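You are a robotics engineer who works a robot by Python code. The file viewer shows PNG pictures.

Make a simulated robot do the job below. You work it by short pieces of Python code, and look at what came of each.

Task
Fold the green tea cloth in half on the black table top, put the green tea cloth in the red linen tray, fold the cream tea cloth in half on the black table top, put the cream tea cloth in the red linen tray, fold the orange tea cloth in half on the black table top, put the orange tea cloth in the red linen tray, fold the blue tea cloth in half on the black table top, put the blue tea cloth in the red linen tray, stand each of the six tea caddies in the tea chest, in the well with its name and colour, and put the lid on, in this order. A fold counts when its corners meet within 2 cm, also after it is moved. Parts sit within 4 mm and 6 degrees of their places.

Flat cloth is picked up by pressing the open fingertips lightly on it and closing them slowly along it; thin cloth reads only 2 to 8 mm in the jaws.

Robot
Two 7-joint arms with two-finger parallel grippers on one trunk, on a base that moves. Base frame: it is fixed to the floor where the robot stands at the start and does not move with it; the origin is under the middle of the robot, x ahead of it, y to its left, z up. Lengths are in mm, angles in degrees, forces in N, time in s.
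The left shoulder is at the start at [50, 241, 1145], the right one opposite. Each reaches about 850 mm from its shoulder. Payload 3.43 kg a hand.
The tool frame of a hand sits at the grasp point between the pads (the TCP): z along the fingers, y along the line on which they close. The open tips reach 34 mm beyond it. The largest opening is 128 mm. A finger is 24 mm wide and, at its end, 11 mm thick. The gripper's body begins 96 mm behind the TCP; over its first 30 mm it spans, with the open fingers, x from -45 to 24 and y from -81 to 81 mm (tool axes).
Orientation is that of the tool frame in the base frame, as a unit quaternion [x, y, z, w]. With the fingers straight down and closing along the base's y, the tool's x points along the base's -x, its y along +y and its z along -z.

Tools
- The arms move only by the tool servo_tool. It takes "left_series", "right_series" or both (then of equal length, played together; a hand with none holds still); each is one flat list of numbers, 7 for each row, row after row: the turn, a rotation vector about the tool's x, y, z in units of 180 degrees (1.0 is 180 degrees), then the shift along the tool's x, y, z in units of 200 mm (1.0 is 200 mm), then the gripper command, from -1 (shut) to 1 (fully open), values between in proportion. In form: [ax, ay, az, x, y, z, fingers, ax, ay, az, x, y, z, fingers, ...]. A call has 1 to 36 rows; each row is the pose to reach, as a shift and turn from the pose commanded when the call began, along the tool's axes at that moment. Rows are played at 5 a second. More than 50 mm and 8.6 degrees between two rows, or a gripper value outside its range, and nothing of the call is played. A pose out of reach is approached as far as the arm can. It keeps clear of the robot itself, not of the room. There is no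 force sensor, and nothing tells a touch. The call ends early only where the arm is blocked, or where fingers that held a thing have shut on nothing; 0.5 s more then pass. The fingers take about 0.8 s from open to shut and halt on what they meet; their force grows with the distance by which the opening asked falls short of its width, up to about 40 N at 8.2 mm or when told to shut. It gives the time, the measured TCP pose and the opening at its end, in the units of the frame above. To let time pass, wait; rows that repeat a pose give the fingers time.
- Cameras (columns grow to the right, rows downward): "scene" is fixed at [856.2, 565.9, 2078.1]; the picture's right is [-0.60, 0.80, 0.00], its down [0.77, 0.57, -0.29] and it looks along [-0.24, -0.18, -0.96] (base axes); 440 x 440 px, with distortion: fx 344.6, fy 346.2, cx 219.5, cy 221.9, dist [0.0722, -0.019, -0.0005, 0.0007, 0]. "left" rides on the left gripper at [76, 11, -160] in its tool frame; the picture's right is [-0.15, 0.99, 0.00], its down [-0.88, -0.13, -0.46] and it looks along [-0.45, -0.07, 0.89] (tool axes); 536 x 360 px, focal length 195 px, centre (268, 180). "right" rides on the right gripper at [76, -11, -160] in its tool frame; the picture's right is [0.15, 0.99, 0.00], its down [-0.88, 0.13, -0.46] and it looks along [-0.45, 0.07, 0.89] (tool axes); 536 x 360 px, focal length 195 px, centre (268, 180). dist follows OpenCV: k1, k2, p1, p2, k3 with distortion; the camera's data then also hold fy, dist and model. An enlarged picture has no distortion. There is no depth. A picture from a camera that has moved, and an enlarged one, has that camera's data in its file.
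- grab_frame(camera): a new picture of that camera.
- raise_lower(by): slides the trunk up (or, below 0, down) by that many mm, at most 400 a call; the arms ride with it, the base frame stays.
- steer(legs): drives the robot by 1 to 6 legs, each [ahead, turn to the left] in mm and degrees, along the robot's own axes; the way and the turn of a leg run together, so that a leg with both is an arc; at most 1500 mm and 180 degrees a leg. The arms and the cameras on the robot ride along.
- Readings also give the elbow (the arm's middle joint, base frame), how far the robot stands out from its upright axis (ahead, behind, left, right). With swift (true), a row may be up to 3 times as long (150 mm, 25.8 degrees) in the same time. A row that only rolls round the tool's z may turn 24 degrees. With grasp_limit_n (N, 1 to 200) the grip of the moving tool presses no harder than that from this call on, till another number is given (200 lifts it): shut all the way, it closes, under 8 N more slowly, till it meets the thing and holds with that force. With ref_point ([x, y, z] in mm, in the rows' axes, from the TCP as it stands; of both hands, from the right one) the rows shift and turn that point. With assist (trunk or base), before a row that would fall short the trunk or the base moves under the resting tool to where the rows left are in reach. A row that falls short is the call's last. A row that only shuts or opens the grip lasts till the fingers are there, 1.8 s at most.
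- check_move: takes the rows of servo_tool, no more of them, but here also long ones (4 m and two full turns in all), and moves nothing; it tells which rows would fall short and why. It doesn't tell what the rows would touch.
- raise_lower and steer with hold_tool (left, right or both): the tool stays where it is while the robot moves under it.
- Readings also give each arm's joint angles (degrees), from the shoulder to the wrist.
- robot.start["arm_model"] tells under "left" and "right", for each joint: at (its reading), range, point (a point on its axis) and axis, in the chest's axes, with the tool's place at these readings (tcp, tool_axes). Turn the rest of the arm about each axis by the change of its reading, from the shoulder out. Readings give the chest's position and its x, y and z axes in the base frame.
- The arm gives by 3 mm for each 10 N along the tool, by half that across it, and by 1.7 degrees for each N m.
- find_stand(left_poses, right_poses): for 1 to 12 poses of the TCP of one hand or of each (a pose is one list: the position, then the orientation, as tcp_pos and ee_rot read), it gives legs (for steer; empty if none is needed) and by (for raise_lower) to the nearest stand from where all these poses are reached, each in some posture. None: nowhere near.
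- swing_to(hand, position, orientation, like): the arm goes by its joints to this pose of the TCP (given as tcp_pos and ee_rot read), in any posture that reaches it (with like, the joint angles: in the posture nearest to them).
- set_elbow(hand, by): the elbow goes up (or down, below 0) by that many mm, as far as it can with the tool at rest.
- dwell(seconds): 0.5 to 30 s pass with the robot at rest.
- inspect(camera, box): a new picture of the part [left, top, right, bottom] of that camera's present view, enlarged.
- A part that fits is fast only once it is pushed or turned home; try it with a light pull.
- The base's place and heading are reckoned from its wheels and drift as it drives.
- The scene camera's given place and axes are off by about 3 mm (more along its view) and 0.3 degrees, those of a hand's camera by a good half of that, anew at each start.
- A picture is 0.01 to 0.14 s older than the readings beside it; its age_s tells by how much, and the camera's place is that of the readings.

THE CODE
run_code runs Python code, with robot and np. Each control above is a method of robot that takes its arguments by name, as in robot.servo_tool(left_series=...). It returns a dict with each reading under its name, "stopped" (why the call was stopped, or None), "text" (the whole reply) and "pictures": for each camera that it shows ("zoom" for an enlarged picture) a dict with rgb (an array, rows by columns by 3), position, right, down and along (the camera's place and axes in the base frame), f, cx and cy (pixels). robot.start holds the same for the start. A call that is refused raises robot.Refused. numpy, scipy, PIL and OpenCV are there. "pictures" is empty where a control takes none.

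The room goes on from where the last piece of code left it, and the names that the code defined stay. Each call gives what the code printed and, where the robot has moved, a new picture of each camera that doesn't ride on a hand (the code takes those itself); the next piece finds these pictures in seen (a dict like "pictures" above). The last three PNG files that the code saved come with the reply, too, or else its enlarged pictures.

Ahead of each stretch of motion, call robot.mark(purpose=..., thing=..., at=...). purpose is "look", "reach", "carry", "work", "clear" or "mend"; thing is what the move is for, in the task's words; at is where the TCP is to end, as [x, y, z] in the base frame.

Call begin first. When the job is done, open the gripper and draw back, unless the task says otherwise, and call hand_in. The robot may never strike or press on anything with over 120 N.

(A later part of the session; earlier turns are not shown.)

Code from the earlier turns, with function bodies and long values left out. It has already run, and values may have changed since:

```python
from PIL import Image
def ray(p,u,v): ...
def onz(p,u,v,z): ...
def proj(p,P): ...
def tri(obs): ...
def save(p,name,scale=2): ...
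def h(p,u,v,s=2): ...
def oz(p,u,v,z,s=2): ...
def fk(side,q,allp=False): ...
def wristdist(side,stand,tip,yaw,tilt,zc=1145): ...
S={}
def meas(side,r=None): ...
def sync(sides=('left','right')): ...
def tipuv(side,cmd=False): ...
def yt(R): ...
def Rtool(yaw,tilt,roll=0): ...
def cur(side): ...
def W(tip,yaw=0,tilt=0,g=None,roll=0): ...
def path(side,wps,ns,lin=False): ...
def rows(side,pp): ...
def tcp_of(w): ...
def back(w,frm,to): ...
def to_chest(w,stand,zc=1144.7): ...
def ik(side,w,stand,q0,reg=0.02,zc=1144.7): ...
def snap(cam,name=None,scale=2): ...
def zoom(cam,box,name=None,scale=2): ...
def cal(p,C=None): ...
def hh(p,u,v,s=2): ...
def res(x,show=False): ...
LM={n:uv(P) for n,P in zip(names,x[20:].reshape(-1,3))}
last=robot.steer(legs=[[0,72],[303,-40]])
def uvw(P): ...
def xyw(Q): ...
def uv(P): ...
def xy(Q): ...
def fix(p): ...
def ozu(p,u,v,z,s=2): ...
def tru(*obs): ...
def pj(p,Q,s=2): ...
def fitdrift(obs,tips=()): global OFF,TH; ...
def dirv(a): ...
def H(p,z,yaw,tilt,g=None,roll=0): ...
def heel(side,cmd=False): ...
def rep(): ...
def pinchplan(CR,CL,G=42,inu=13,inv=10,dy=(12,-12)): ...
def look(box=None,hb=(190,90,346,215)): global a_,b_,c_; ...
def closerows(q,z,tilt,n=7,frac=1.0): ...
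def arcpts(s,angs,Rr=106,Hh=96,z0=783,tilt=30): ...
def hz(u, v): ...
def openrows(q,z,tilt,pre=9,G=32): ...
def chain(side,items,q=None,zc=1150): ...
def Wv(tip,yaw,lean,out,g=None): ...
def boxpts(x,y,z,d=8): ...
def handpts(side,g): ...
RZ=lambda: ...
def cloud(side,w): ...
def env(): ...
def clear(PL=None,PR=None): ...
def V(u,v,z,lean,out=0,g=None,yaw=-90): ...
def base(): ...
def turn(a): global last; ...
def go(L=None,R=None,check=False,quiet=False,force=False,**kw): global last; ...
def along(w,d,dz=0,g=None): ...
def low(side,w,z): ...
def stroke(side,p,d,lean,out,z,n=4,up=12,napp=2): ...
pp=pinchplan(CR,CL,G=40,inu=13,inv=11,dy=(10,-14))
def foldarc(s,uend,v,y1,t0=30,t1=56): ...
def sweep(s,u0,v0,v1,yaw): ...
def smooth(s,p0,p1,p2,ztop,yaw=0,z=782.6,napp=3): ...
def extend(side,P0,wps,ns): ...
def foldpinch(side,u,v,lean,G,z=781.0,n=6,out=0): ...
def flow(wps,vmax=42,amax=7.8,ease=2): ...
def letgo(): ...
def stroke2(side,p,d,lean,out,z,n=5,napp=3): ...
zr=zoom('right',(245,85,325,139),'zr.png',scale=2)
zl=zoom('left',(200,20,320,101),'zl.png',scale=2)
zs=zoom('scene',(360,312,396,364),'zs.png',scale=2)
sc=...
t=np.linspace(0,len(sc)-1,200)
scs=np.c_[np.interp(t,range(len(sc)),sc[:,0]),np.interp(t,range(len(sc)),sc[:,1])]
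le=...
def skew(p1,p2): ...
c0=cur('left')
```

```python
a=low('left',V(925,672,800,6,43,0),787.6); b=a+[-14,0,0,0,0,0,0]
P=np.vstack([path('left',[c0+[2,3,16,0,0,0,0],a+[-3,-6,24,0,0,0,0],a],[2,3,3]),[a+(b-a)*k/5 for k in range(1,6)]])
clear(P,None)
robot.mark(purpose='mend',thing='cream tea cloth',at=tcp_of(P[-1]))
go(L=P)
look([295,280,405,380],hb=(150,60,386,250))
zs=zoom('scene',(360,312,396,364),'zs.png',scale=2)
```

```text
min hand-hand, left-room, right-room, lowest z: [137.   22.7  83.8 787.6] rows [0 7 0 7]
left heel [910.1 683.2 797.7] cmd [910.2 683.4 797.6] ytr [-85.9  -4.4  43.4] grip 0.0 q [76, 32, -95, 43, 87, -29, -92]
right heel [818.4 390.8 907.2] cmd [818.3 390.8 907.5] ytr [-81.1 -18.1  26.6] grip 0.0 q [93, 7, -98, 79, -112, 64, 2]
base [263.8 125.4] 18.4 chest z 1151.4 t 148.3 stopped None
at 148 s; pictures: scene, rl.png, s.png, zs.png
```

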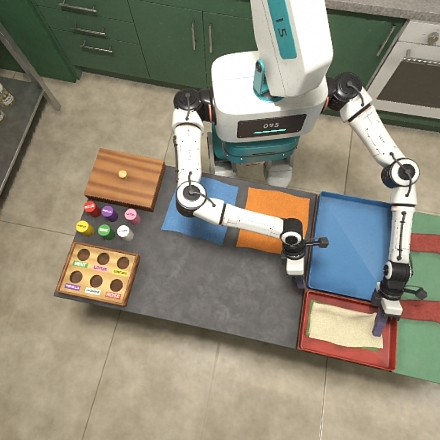

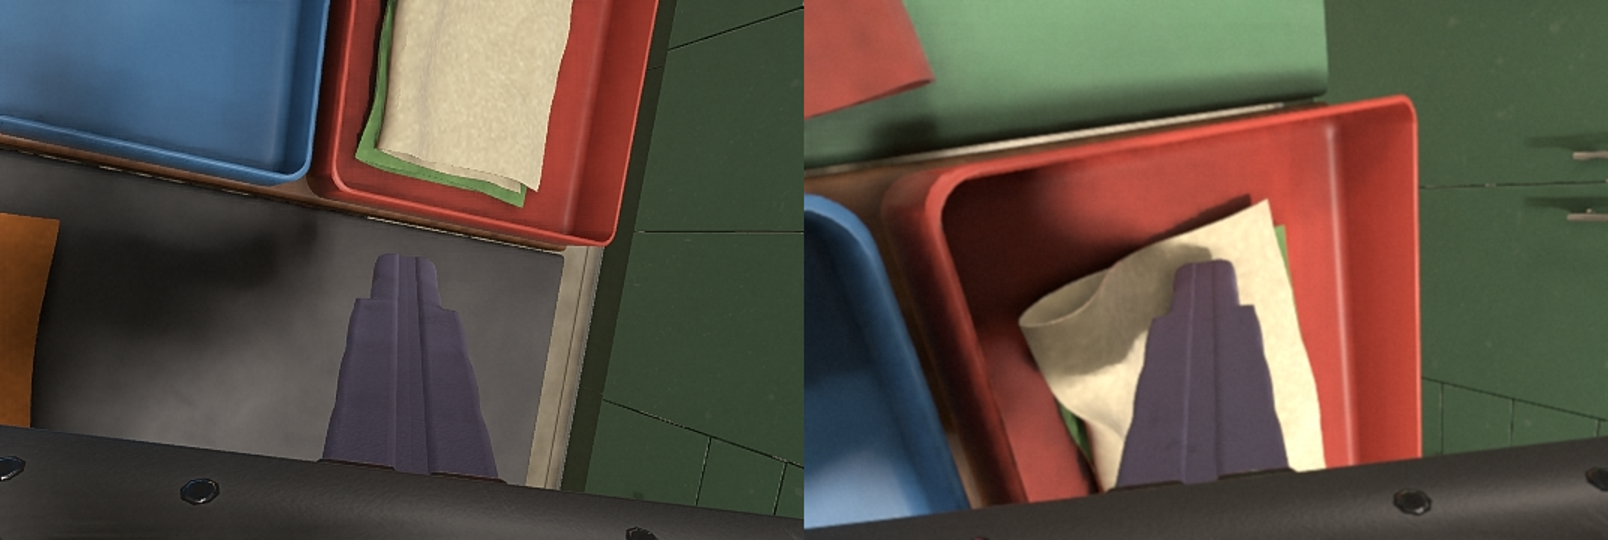

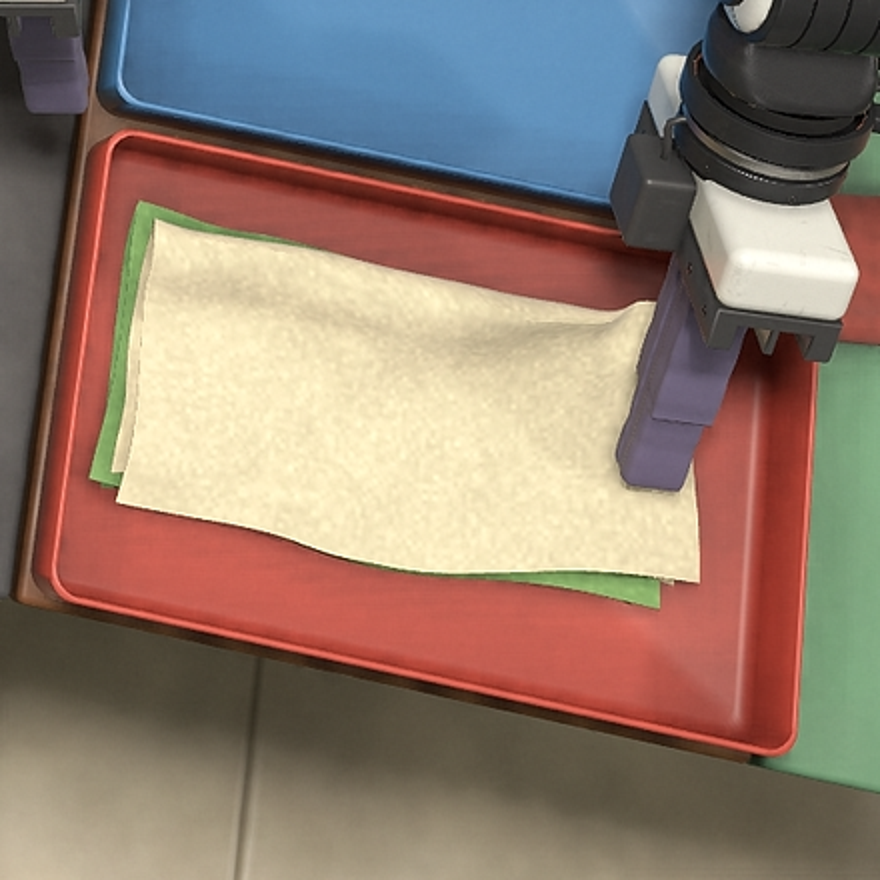

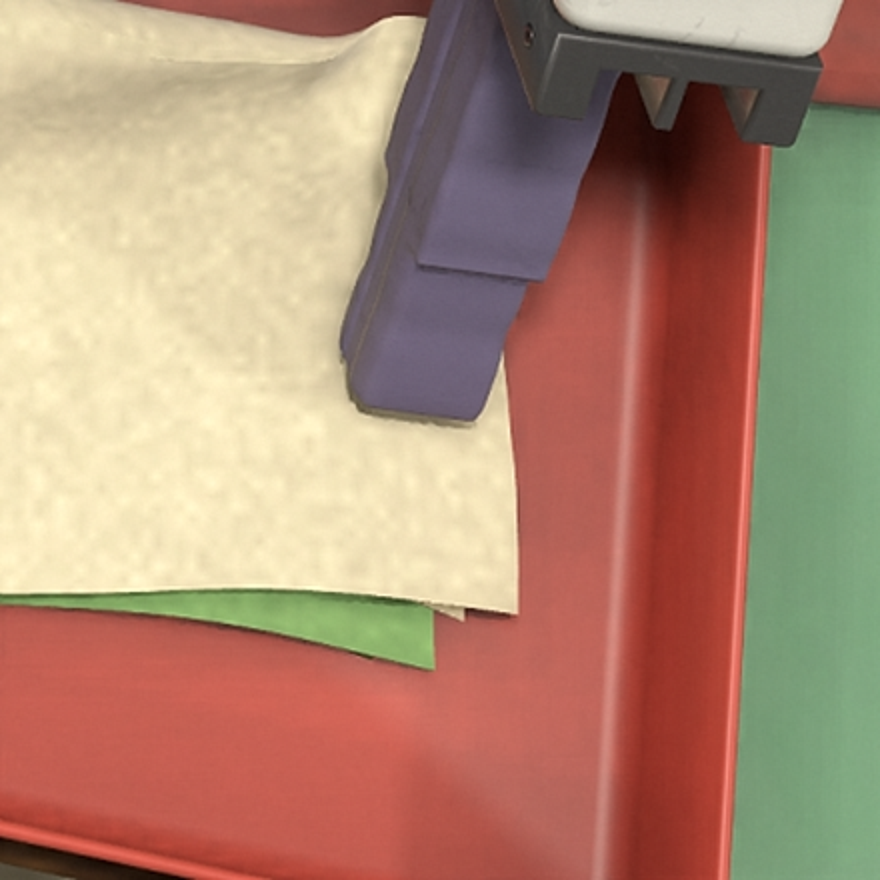

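```python
zr=zoom('right',(285,100,325,127),'zr.png',scale=2)
zl=zoom('left',(265,115,315,149),'zl.png',scale=2)
zs2=zoom('scene',(302,330,322,350),'zs2.png',scale=2)
for p in [(518,613),(466,622),(435,670)]: print(p,[ozu(zs,*p,z).round(1).tolist() for z in (789,793,797)])
```

```text
(518, 613) [[950.8, 699.8, 789.0], [951.0, 698.1, 793.0], [951.2, 696.4, 797.0]]
(466, 622) [[954.7, 689.6, 789.0], [954.8, 688.0, 793.0], [955.0, 686.3, 797.0]]
(435, 670) [[965.1, 684.2, 789.0], [965.3, 682.5, 793.0], [965.4, 680.9, 797.0]]
at 148 s; pictures: zr.png, zl.png, zs2.png
```

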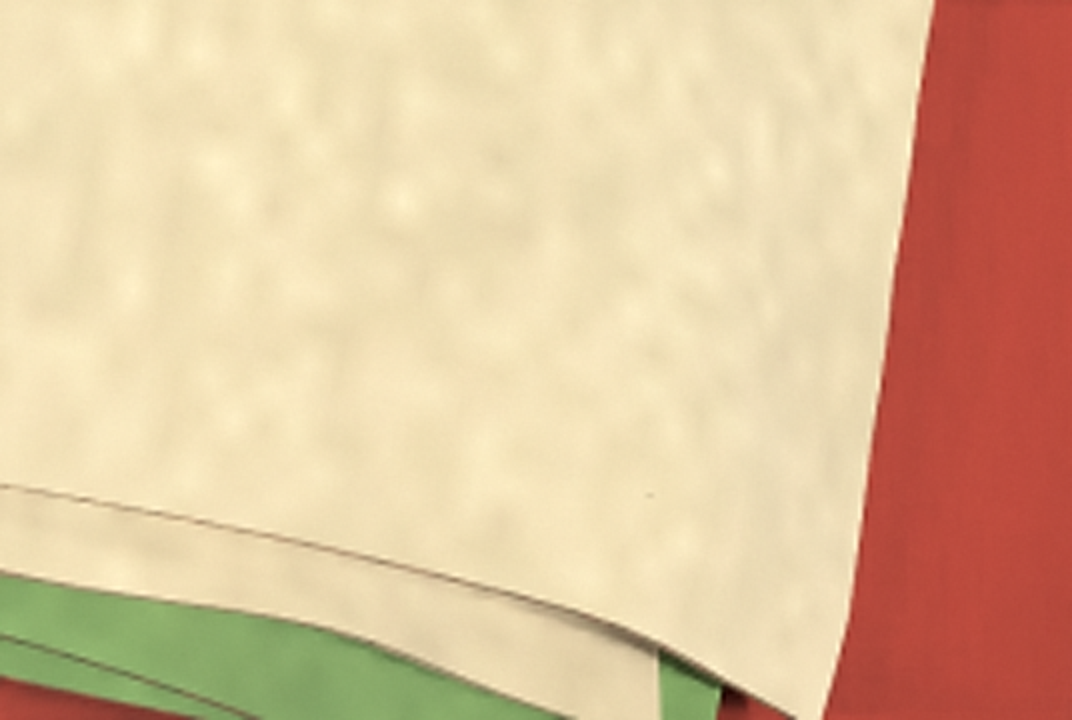

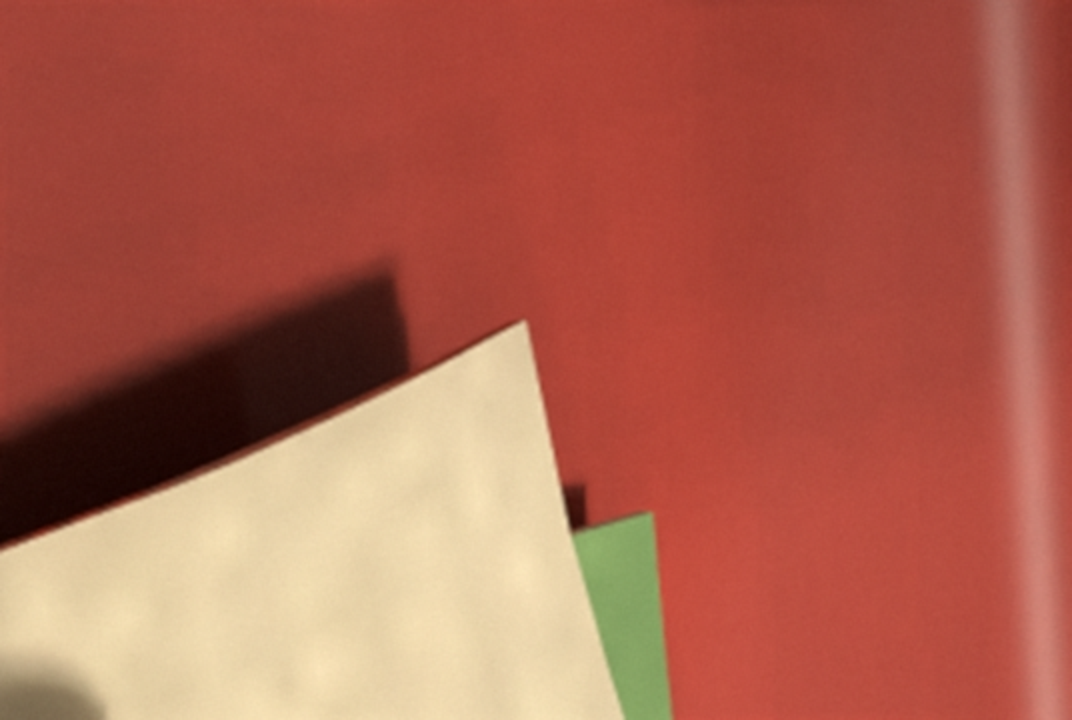

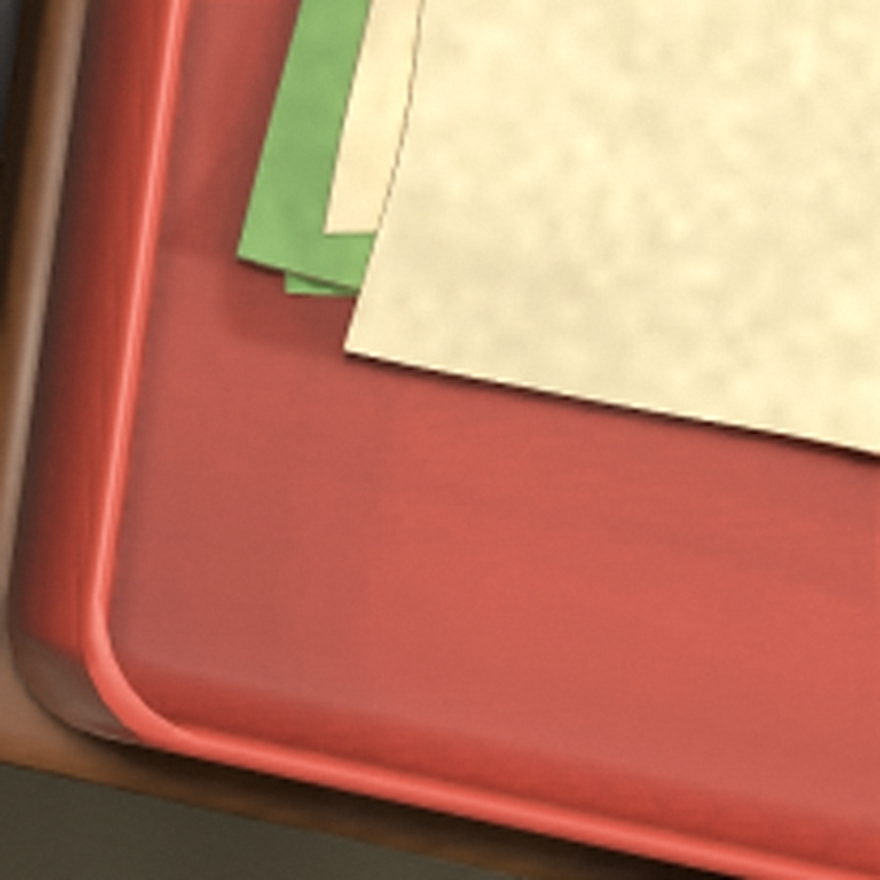

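```python
print('cream top L',tru((zl,526,321),(zs,518,613)))
print('green L',tru((zl,653,513),(zs,435,670)))
zr=zoom('right',(288,112,328,139),'zr.png',scale=2)
for p in [(344,351),(324,234),(237,258),(285,293)]: print(p,[ozu(zs2,*p,z).round(1).tolist() for z in (789,793,797)])
```

```text
cream top L (array([950.9, 697.5, 793.9]), [0.21414409959107003, 0.21414409959075897])
green L (array([965. , 683.9, 789.2]), [0.21242486258295148, 0.2124248625826042])
(344, 351) [[969.0, 450.5, 789.0], [969.1, 449.5, 793.0], [969.2, 448.6, 797.0]]
(324, 234) [[957.3, 446.8, 789.0], [957.5, 445.9, 793.0], [957.7, 444.9, 797.0]]
(237, 258) [[961.7, 437.8, 789.0], [961.9, 436.9, 793.0], [962.1, 436.0, 797.0]]
(285, 293) [[964.3, 443.4, 789.0], [964.4, 442.5, 793.0], [964.6, 441.6, 797.0]]
at 148 s; pictures: zr.png
```

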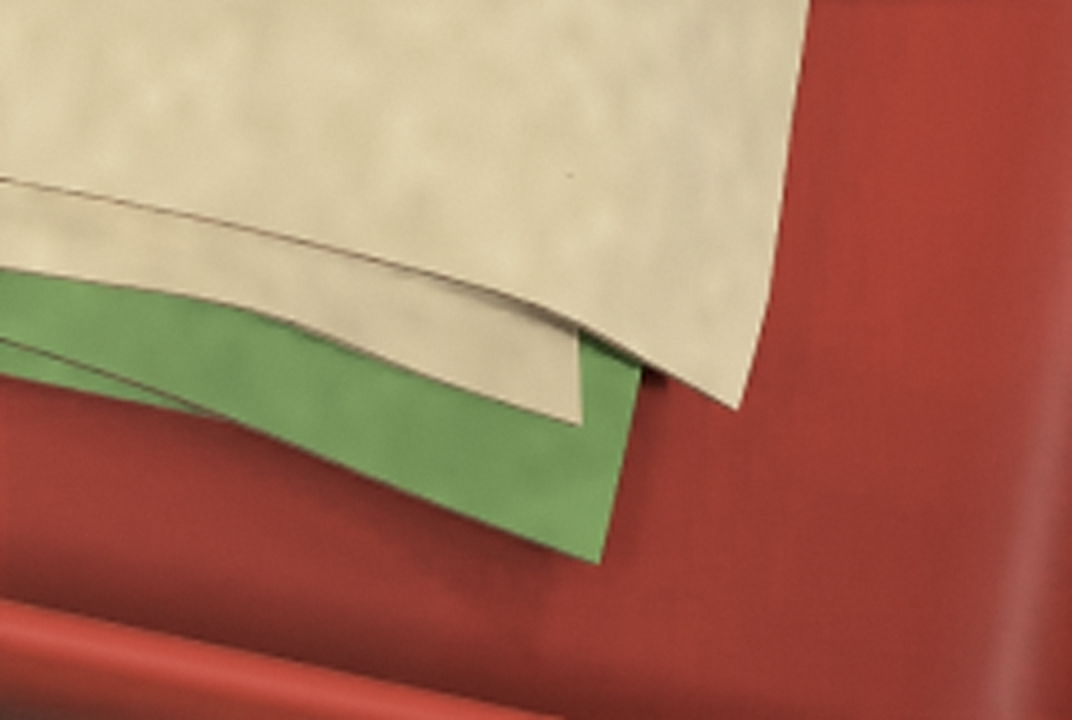

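```python
print('cream top R',tru((zr,739,410),(zs2,344,351)))
print('cream bot R',tru((zr,582,426),(zs2,324,234)))
print('green top R',tru((zr,601,565),(zs2,237,258)))
print(LM['oTL'],LM['oTR'],LM['oBL'],LM['oBR'])
print(pp)
```

```text
cream top R (array([969.2, 449.3, 795.6]), [0.3219068567157475, 0.32190685671584446])
cream bot R (array([957.5, 446.1, 793.4]), [0.3019060558267269, 0.30190605582664604])
green top R (array([961.9, 437.4, 792.5]), [0.30997496341581593, 0.3099749634160284])
[451.1 143.2 786.2] [450.6 391.1 785. ] [701.9 139.5 785.2] [702.8 387.7 785.1]
{'right': {'yaw': np.float64(10.930079679656231), 'c': array([-0.2,  1. ]), 'p': array([ 974.5, -118.8]), 'G': 40}, 'left': {'yaw': np.float64(-13.069920320343769), 'c': array([-0.2, -1. ]), 'p': array([969.9,  57.3]), 'G': 40}}
at 148 s; pictures: none, as the robot has not moved
```

```python
for s in ('left','right'):
    print(s,[ (j['range']) for j in robot.start['arm_model'][s]['joints']] if 'joints' in robot.start['arm_model'][s] else robot.start['arm_model'][s])
oz=zoom('scene',(225,175,325,275),'s.png')
```

```text
left {'at': [27.34, 118.36, -6.95, 124.06, 123.51, -93.57, 26.53], 'range': [[-66.0, 170.0], [-23.0, 147.0], [-147.0, 147.0], [2.0, 144.0], [-164.0, 164.0], [-115.0, 115.0], [-172.0, 172.0]], 'point': [[50.0, 176.8, 0.0], [50.0, 241.2, 0.0], [29.7, 323.0, 39.2], [1.0, 515.1, 138.0], [93.5, 487.6, 155.1], [275.7, 396.7, 168.0], [275.8, 396.8, 113.0]], 'axis': [[0.0, -1.0, 0.0], [0.8883, 0.0, 0.4593], [0.2182, -0.8799, -0.422], [0.2938, 0.4716, -0.8314], [-0.8932, 0.4452, -0.0631], [-0.446, -0.895, -0.0012], [-0.0013, -0.0007, 1.0]], 'slides': [False, False, False, False, False, False, False], 'tcp': [276.0, 396.9, -68.0], 'tool_axes': [[-1.0, -0.0007, -0.0013], [-0.0007, 1.0, 0.0007],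 [0.0013, 0.0007, -1.0]]}
right {'at': [121.66, 7.96, -89.15, 88.15, -58.74, 95.78, -97.9], 'range': [[-66.0, 170.0], [-23.0, 147.0], [-147.0, 147.0], [2.0, 144.0], [-164.0, 164.0], [-115.0, 115.0], [-172.0, 172.0]], 'point': [[50.0, -176.7, 0.0], [50.0, -241.1, 0.0], [128.4, -254.0, 48.3], [313.5, -264.3, 162.9], [343.5, -173.1, 183.0], [371.5, 27.9, 203.8], [371.5, 28.0, 148.8]], 'axis': [[0.0, -1.0, 0.0], [0.5249, 0.0, -0.8511], [0.8429, -0.1385, 0.5199], [-0.5266, -0.0147, 0.85], [0.1373, 0.9853, 0.1021], [-0.9904, 0.1381, -0.0006], [0.0008, 0.0014, -1.0]], 'slides': [False, False, False, False, False, False, False], 'tcp': [371.7, 28.2, -32.2], 'tool_axes': [[-1.0, 0.0006, -0.0008], [0.0006, 1.0, 0.0014], [0.0008, 0.0014, -1.0]]}
at 148 s; pictures: s.png
```

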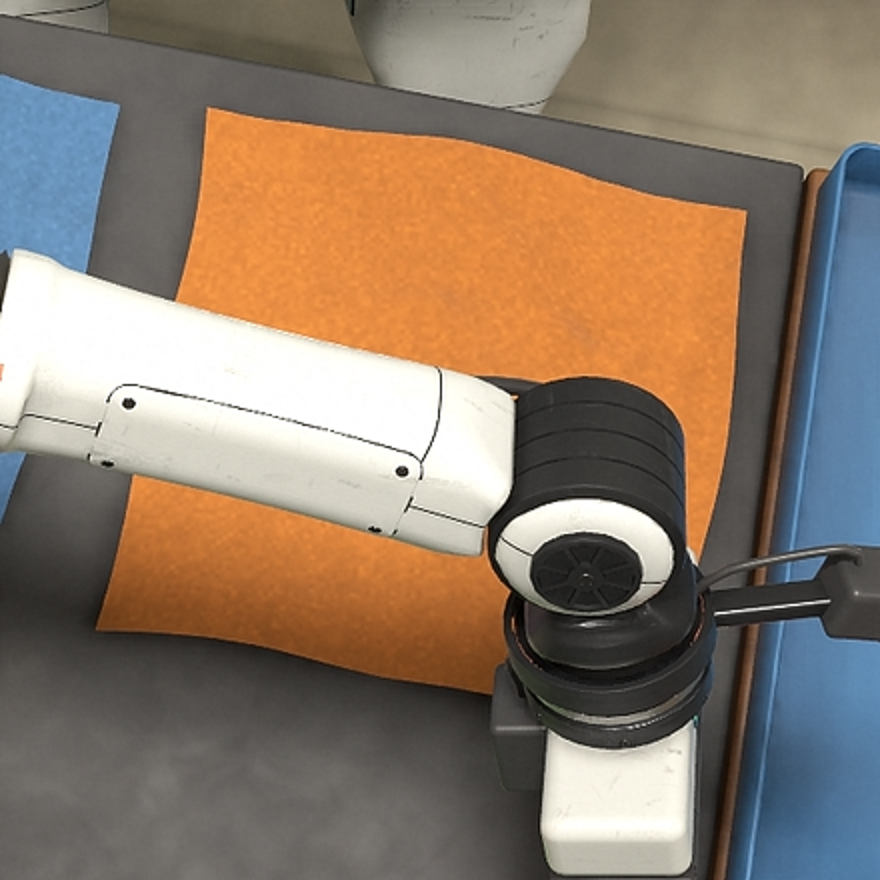

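```python
for p in [(207,107),(747,210),(96,630)]: print(ozu(oz,*p,785))
def T(p,z,yaw,tilt,g=None):
    """waypoint from the toe (far edge) of the fingertips"""
    t=np.radians(tilt); q=np.array(p[:2],float)-11.5*np.cos(t)*dirv(yaw)
    return W((q[0],q[1],z-11.5*np.sin(t)),yaw,tilt,g)
pp=pinchplan(LM['oBL'],LM['oBR'],40,7,11,(10,-14)); print(pp)
def seq(s,tg):
    q=pp[s]; p=q['p']; y=q['yaw']; v=p[1]+q['c'][1]*11
    return [T(p,850,y,tg,40),T(p,781.3,y,tg,40),T((p[0]+60,v),795,y,tg+10,0),H((850,v),795,y,18,0),H((935,v),797,y,32,0),H((905,v),846,y,38,0),H((840,v),868,y,48,0),H((790,v),860,y,56,0),H((745,v),818,y,58,0)]
qn={s:np.array(last[s+'_joint angles']) for s in S}
for tg in (-15,):
    for s in S:
        ws=seq(s,tg); c=cur(s)
        chain(s,[('m%d'%k,c+(ws[0]-c)*k/3,base()) for k in (1,2)]+[(str(i),w,base()) for i,w in enumerate(ws)])
    go(L=np.array([cur('left')+[0,0,90,0,0,0,0]]+seq('left',tg)),R=np.array([cur('right')]+seq('right',tg)),check=True)
```

```text
[449.2 142.1 785. ]
[450.3 391.1 785. ]
[701.6 138.6 785. ]
{'right': {'yaw': np.float64(9.800334891875792), 'c': array([-0.2,  1. ]), 'p': array([690.4, 176.6]), 'G': 40}, 'left': {'yaw': np.float64(-14.199665108124208), 'c': array([-0.2, -1. ]), 'p': array([689.2, 351.1]), 'G': 40}}
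left m1 [87, 28, -104, 71, 62, -65, -29] err 0.0 wrist 520
left m2 [89, 16, -100, 70, 78, -91, -3] err 0.0 wrist 524
left 0 [87, 14, -93, 73, 95, -99, 27] err 0.0 wrist 513
left 1 [81, 13, -96, 70, 91, -93, 25] err 0.0 wrist 523
left 2 [83, 11, -95, 66, 88, -86, 23] err 0.0 wrist 534
left 3 [81, 9, -93, 58, 79, -65, 19] err 0.0 wrist 553
left 4 [78, 3, -90, 43, 77, -49, 10] err 0.0 wrist 583
left 5 [80, 17, -90, 69, 66, -49, 27] err 0.0 wrist 524
left 6 [74, 33, -86, 99, 43, -49, 46] err 0.0 wrist 428
left 7 [63, 42, -83, 113, 23, -48, 57] err 0.0 wrist 368
left 8 [52, 46, -83, 119, 8, -46, 63] err 0.0 wrist 345
right m1 [88, 23, -90, 87, -92, 64, -44] err 0.0 wrist 470
right m2 [86, 26, -88, 85, -79, 79, -82] err 0.0 wrist 476
right 0 [86, 26, -92, 91, -79, 91, -106] err 0.0 wrist 455
right 1 [80, 25, -95, 88, -84, 85, -109] err 0.0 wrist 465
right 2 [83, 24, -96, 86, -91, 83, -110] err 0.0 wrist 474
right 3 [85, 25, -100, 84, -111, 71, -107] err 0.0 wrist 481
right 4 [84, 25, -103, 77, -124, 62, -105] err 0.0 wrist 501
right 5 [88, 29, -102, 93, -132, 69, -95] err 0.0 wrist 448
right 6 [87, 30, -105, 113, -147, 83, -78] err 0.0 wrist 369
right 7 [83, 26, -110, 122, -161, 96, -67] err 0.0 wrist 330
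right 8 [82, 17, -122, 123, -164, 102, -53] err 0.0 wrist 328
left 10 rows, max step [376.   88.8]
right 10 rows, max step [230.5 101.1]
every row is in reach
at 148 s; pictures: scene
```

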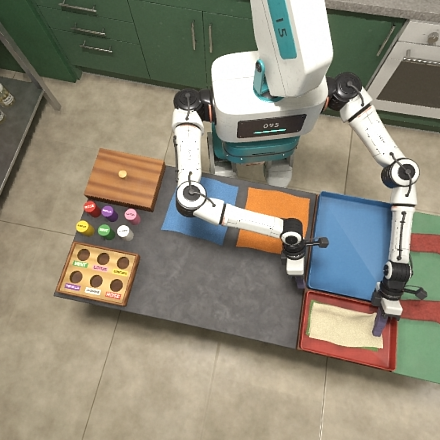

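```python
tg=-15
cL,cR=cur('left'),cur('right')
eL=T(pp['left']['p'],812,pp['left']['yaw'],tg,40); eR=T(pp['right']['p'],812,pp['right']['yaw'],tg,40)
def mid(a,b,f,z,g=None):
    w=a+(b-a)*f; w[2]=z
    if g is not None: w[6]=g
    return w
P=flow({'left':[cL+[0,0,35,0,0,0,0],mid(cL,eL,.15,885,0),mid(cL,eL,.55,895,30),mid(cL,eL,.92,865,40),eL],
        'right':[mid(cR,eR,.15,904,0),mid(cR,eR,.4,900,15),mid(cR,eR,.8,880,40),mid(cR,eR,.98,850,40),eR]},vmax=46,amax=8.2)
print(len(P['left'])); clear(P['left'],P['right']); go(L=P['left'],R=P['right'],check=True)
```

```text
18
min hand-hand, left-room, right-room, lowest z: [ 21.8  29.3  86.9 794.9] rows [17 16  0  0]
left 18 rows, max step [34.7  7.8]
right 18 rows, max step [21.2  7.8]
every row is in reach
at 148 s; pictures: scene
```

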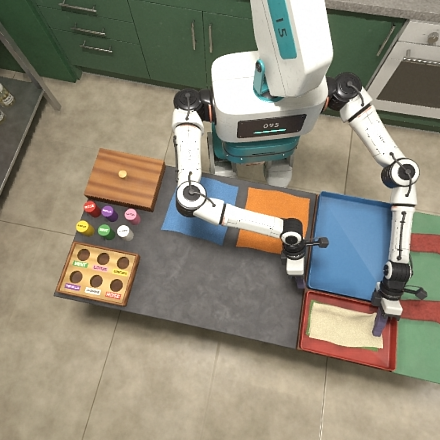

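```python
def closerowsT(q,z,tilt,n=7,frac=1.0):
    G=q['G']; gs=np.r_[np.linspace(G,0,n+1)[1:],0]; gl=np.r_[G,np.maximum(gs[:-1],5)]
    return np.array([T(q['p']+q['c']*frac*(G-l)/2,z,q['yaw'],tilt,g) for g,l in zip(gs,gl)])
for tg_,dy in [(-15,(10,-14)),(-15,(0,0)),(-10,(5,-5)),(-10,(0,0)),(0,(10,-14)),(0,(0,0)),(-15,(-6,6))]:
    q=pinchplan(LM['oBL'],LM['oBR'],40,7,11,dy); print(tg_,dy,end=' '); clear(closerowsT(q['left'],781.3,tg_,frac=.55),closerowsT(q['right'],781.3,tg_,frac=.55))
```

```text
-15 (10, -14) min hand-hand, left-room, right-room, lowest z: [  3.8  30.8 180.6 781.2] rows [7 0 7 0]
-15 (0, 0) min hand-hand, left-room, right-room, lowest z: [ 22.   34.6 186.4 781.2] rows [7 0 7 0]
-10 (5, -5) min hand-hand, left-room, right-room, lowest z: [ 15.1  32.8 185.5 781.2] rows [7 0 7 0]
-10 (0, 0) min hand-hand, left-room, right-room, lowest z: [ 22.   34.6 187.9 781.2] rows [7 0 7 0]
0 (10, -14) min hand-hand, left-room, right-room, lowest z: [ 22.6  28.5 189.1 781.3] rows [7 0 7 0]
0 (0, 0) min hand-hand, left-room, right-room, lowest z: [ 22.   34.7 189.6 781.3] rows [7 0 7 0]
-15 (-6, 6) min hand-hand, left-room, right-room, lowest z: [ 23.   33.3 191.3 781.2] rows [7 0 7 0]
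at 148 s; pictures: none, as the robot has not moved
```

```python
pp=pinchplan((701.8,139.0),(702.8,387.7),40,6,11,(0,0))
eL=T(pp['left']['p'],808,pp['left']['yaw'],tg,40); eR=T(pp['right']['p'],808,pp['right']['yaw'],tg,40)
P=flow({'left':[cL+[0,0,35,0,0,0,0],mid(cL,eL,.15,885,0),mid(cL,eL,.55,895,30),mid(cL,eL,.92,865,40),eL],
        'right':[mid(cR,eR,.15,904,0),mid(cR,eR,.4,900,15),mid(cR,eR,.8,880,40),mid(cR,eR,.98,850,40),eR]},vmax=46,amax=8.2)
print(len(P['left'])); clear(P['left'],P['right'])
robot.mark(purpose='reach',thing='orange tea cloth',at=tcp_of(eR))
go(L=P['left'],R=P['right'])
c_=zoom('scene',(295,280,405,380),'s2.png'); look((225,175,325,275))
```

```text
18
min hand-hand, left-room, right-room, lowest z: [ 41.7  33.   87.2 795.7] rows [17 16  0  0]
left heel [674.6 349.6 813.6] cmd [674.4 350.3 814. ] ytr [ -0.1 -14.9   0.3] grip 40.0 q [83, 14, -94, 69, 95, -94, 38]
right heel [673.6 176.1 813.3] cmd [673.7 176.6 814. ] ytr [ -0.3 -15.   -0.1] grip 39.2 q [84, 27, -97, 90, -80, 83, -99]
base [263.8 125.4] 18.4 chest z 1151.1 t 152.4 stopped None
at 152 s; pictures: scene, s2.png, rl.png, s.png
```

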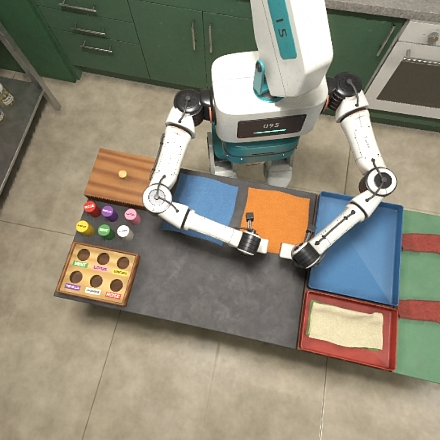

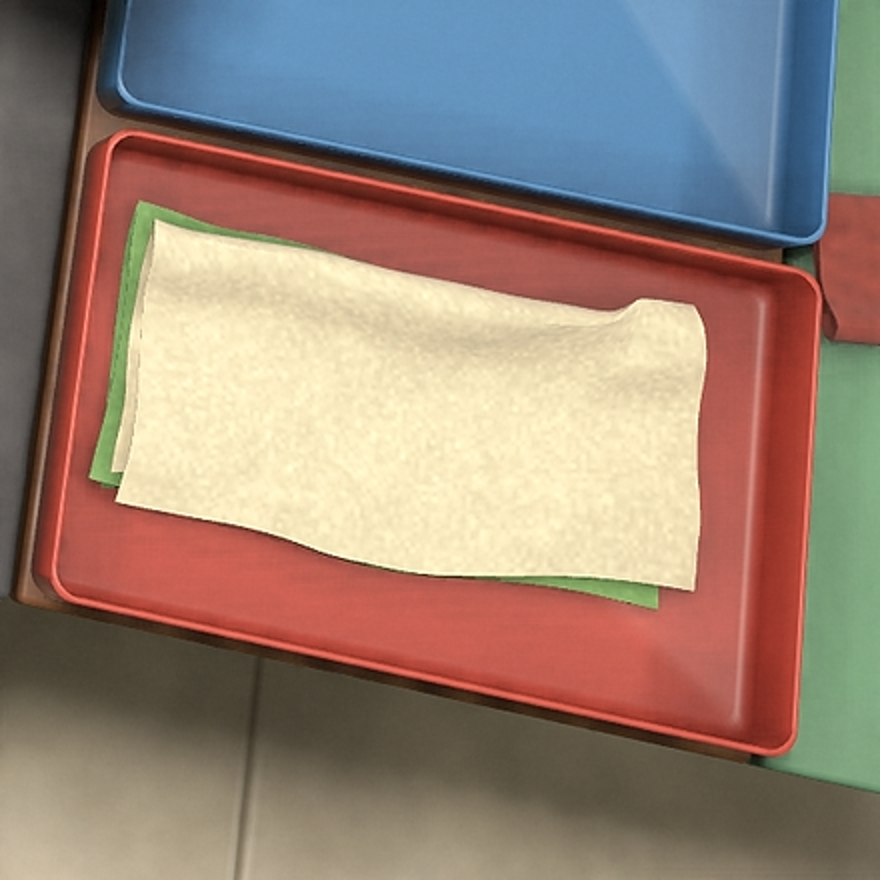

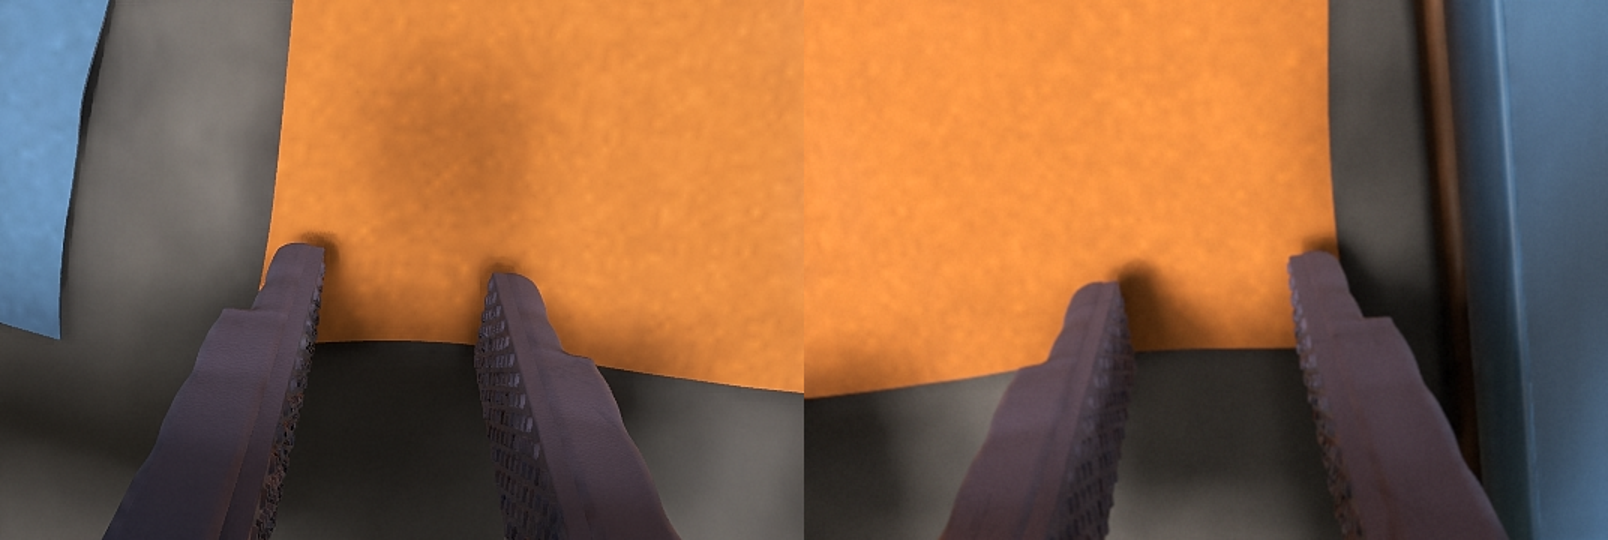

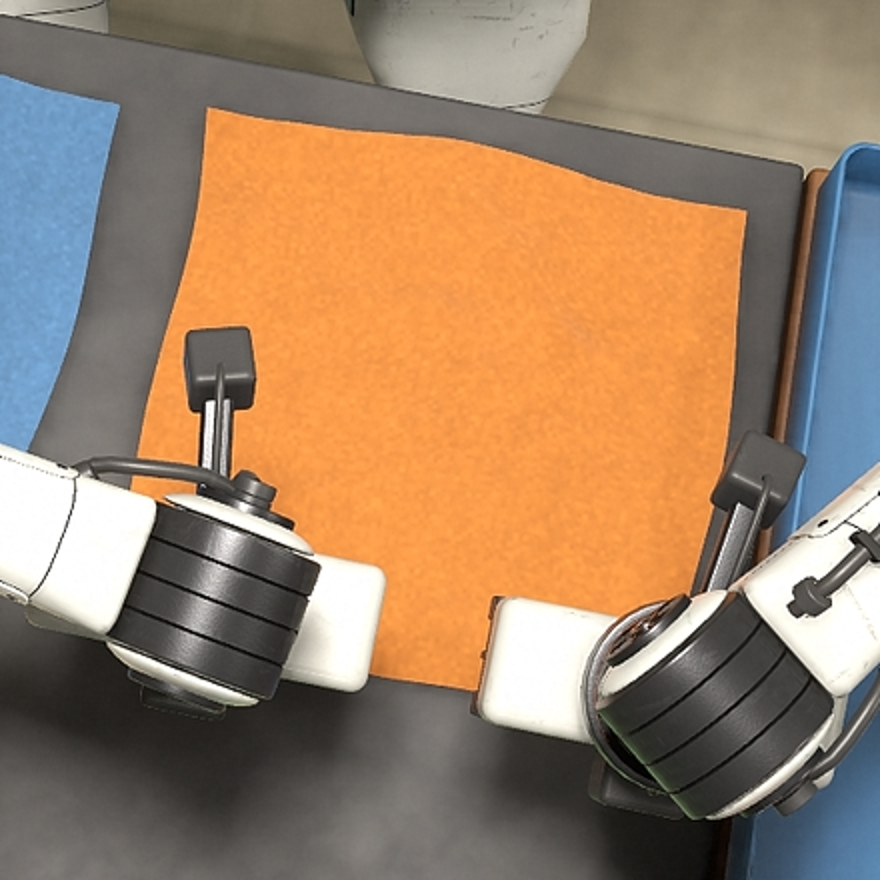

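```python
for p in [(320,342),(400,341),(470,345),(262,285),(1140,350),(1220,349),(1295,348),(1337,245)]:
    print(p,ozu(*hz(*p),784))
for s in S: print(s,pp[s])
```

```text
(320, 342) [700.9 156.7 784. ]
(400, 341) [697.7 178.7 784. ]
(470, 345) [696.2 198.3 784. ]
(262, 285) [687.3 139.2 784. ]
(1140, 350) [696.7 328.6 784. ]
(1220, 349) [699.5 350.8 784. ]
(1295, 348) [702.2 371.5 784. ]
(1337, 245) [675.8 386.2 784. ]
left {'yaw': np.float64(-0.2303798582051451), 'c': array([-0., -1.]), 'p': array([696.6, 350.2]), 'G': 40}
right {'yaw': np.float64(-0.2303798582051451), 'c': array([0., 1.]), 'p': array([696. , 176.5]), 'G': 40}
at 152 s; pictures: none, as the robot has not moved
```

```python
pp['left']['p']=np.array([689.5,350.2]); pp['right']['p']=np.array([688.8,176.5])
P={}
for s in S:
    q=pp[s]; a=path(s,[T(q['p'],793,q['yaw'],tg,40),T(q['p'],781.2,q['yaw'],tg,40)],[1,3])
    c=closerowsT(q,781.2,tg,7,.55); e=c[-1]
    P[s]=np.vstack([a,c,[e,e+[2,0,4,0,1,0,0],e+[8,0,10,0,3,0,0]]])
clear(P['left'],P['right'])
robot.mark(purpose='reach',thing='orange tea cloth',at=tcp_of(P['right'][-1]))
go(L=P['left'],R=P['right']); look((225,175,325,275))
```

```text
min hand-hand, left-room, right-room, lowest z: [ 22.5  31.7 186.9 781.1] rows [11  1 11  3]
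left heel [675.3 340.4 796.1] cmd [675.1 340.7 796.6] ytr [ -0.4 -12.1   0.1] grip 2.4 q [82, 14, -96, 73, 93, -90, 40]
right heel [674.8 185.8 796.1] cmd [674.5 186.2 796.6] ytr [ -0.4 -12.    0.1] grip 1.6 q [84, 25, -98, 91, -84, 80, -97]
base [263.8 125.4] 18.4 chest z 1150.8 t 156.5 stopped None
at 157 s; pictures: scene, rl.png, s.png
```

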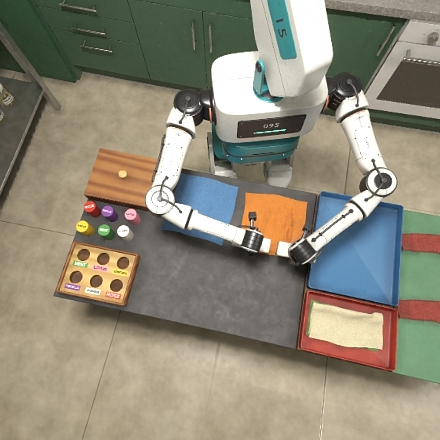

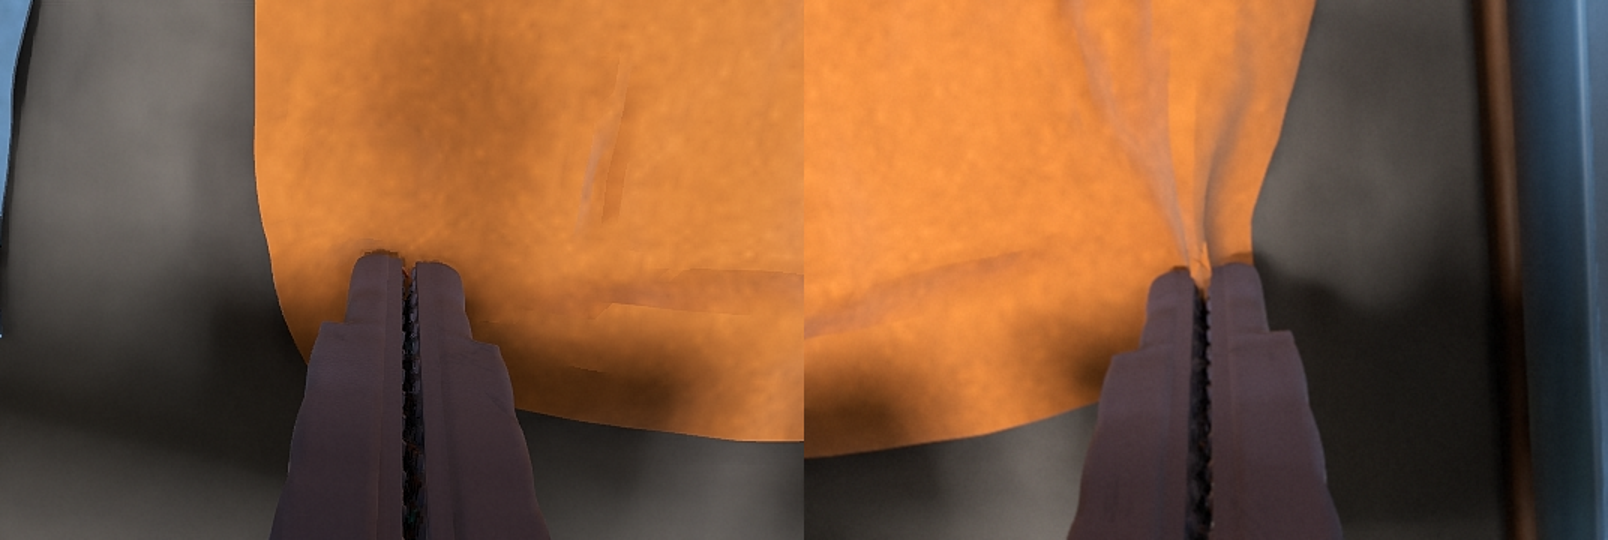

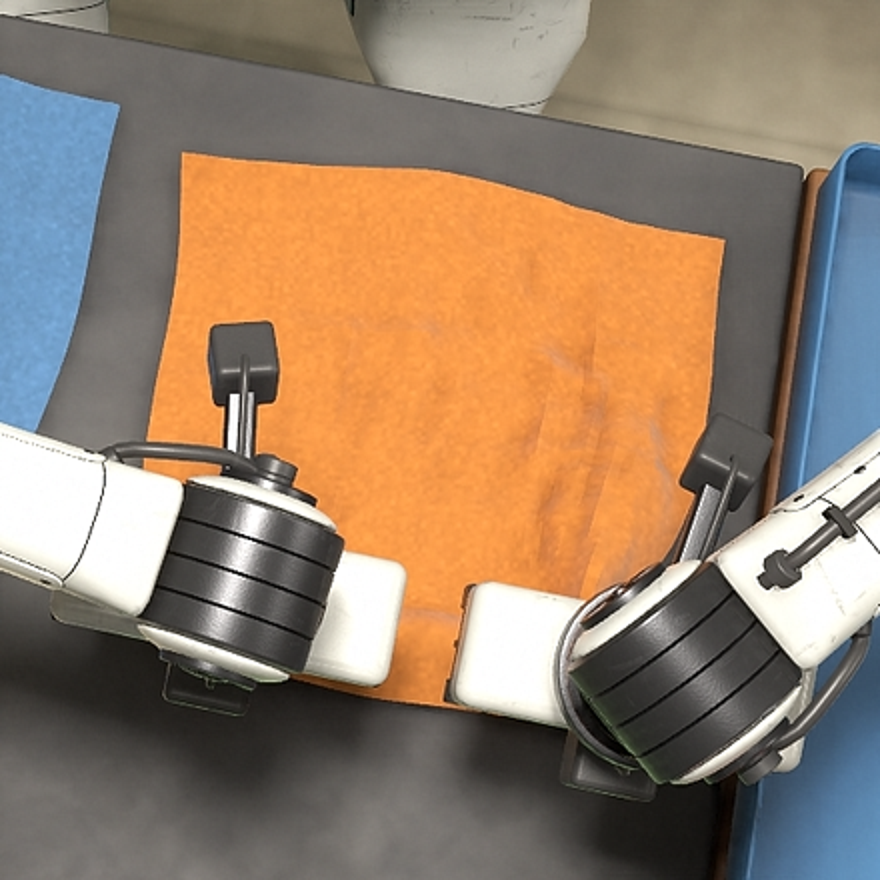

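```python
for p in [(182,153),(724,240)]: print(ozu(c_,*p,785))
look(None,hb=(228,125,308,185)); Image.open('rl.png').save('rl1.png')
look(None,hb=(130,40,406,225))
c_=zoom('scene',(235,220,315,280),'s.png')
```

```text
[474.  134.9 785. ]
[466.8 382.8 785. ]
at 157 s; pictures: rl1.png, rl.png, s.png
```

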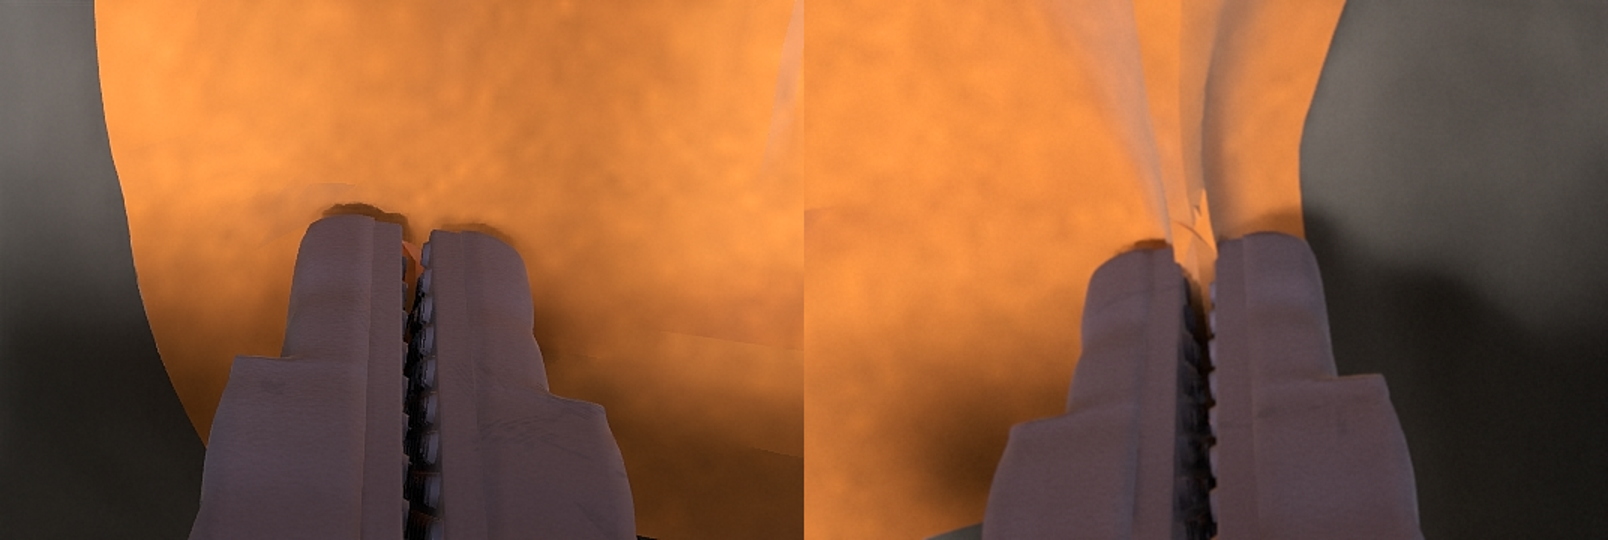

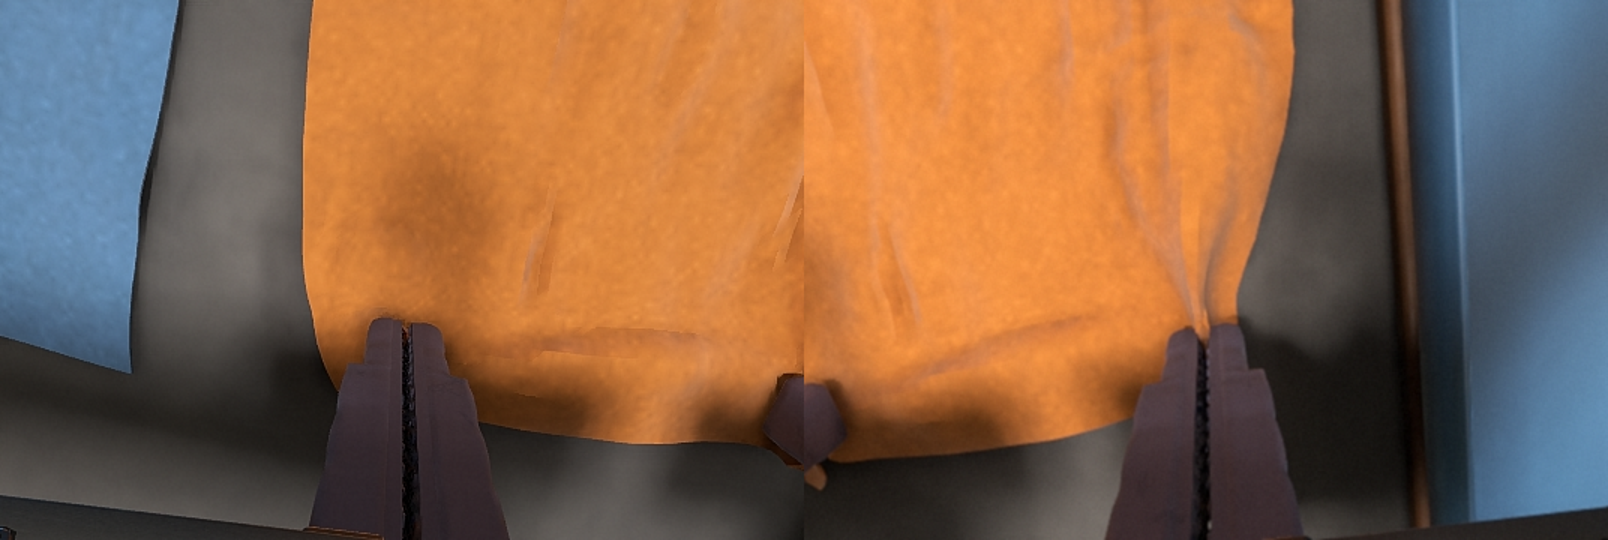

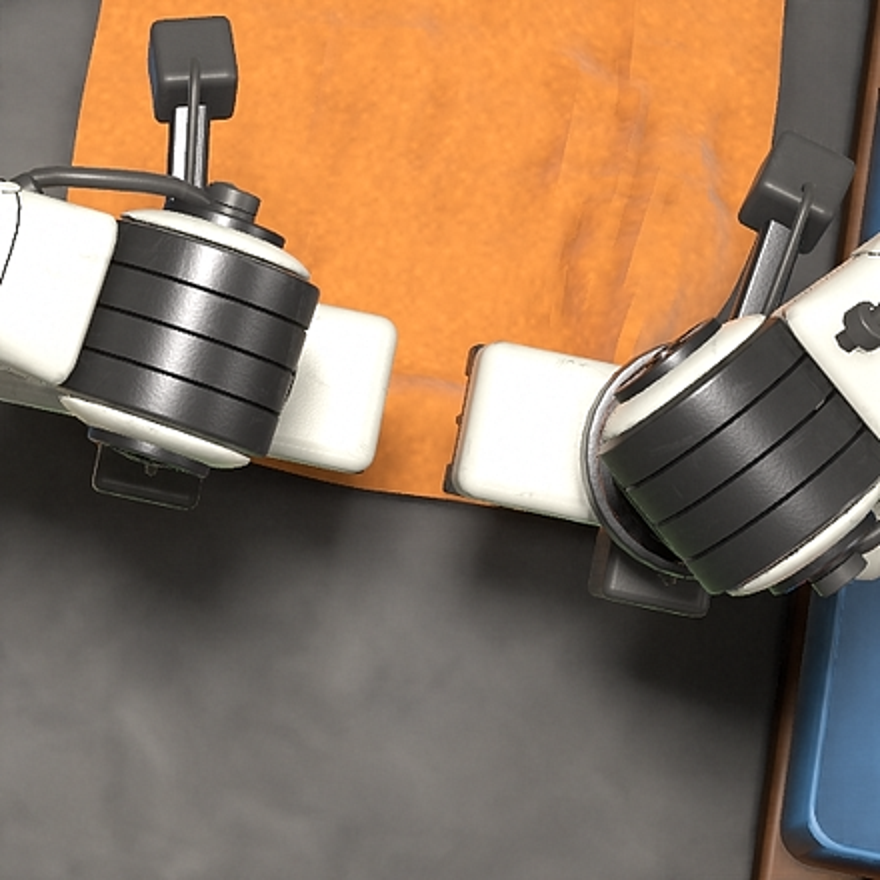

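```python
vR,vL=cur('right')[1]+2,cur('left')[1]+1
P=flow({s:[T((780,v),795,0,0,0),T((860,v),799,0,14,0),T((918,v),806,0,28,0)] for s,v in (('right',vR),('left',vL))},vmax=30)
print(len(P['left'])); clear(P['left'],P['right'])
robot.mark(purpose='work',thing='orange tea cloth',at=tcp_of(P['right'][-1]))
go(L=P['left'],R=P['right']); look((220,225,320,325),hb=(110,0,426,212))
```

```text
9
min hand-hand, left-room, right-room, lowest z: [ 21.5  59.4 184.2 792.1] rows [7 6 8 0]
left heel [897.4 341.1 795.1] cmd [897.7 341.6 795.2] ytr [ 0.1 28.3 -0.1] grip 2.4 q [80, 7, -96, 57, 68, -56, 40]
right heel [897.8 187.4 795.1] cmd [897.7 188.2 795.2] ytr [ 0.2 28.  -0.1] grip 1.6 q [88, 21, -108, 80, -118, 67, -92]
base [263.8 125.4] 18.4 chest z 1152.4 t 159.4 stopped None
at 159 s; pictures: scene, rl.png, s.png
```

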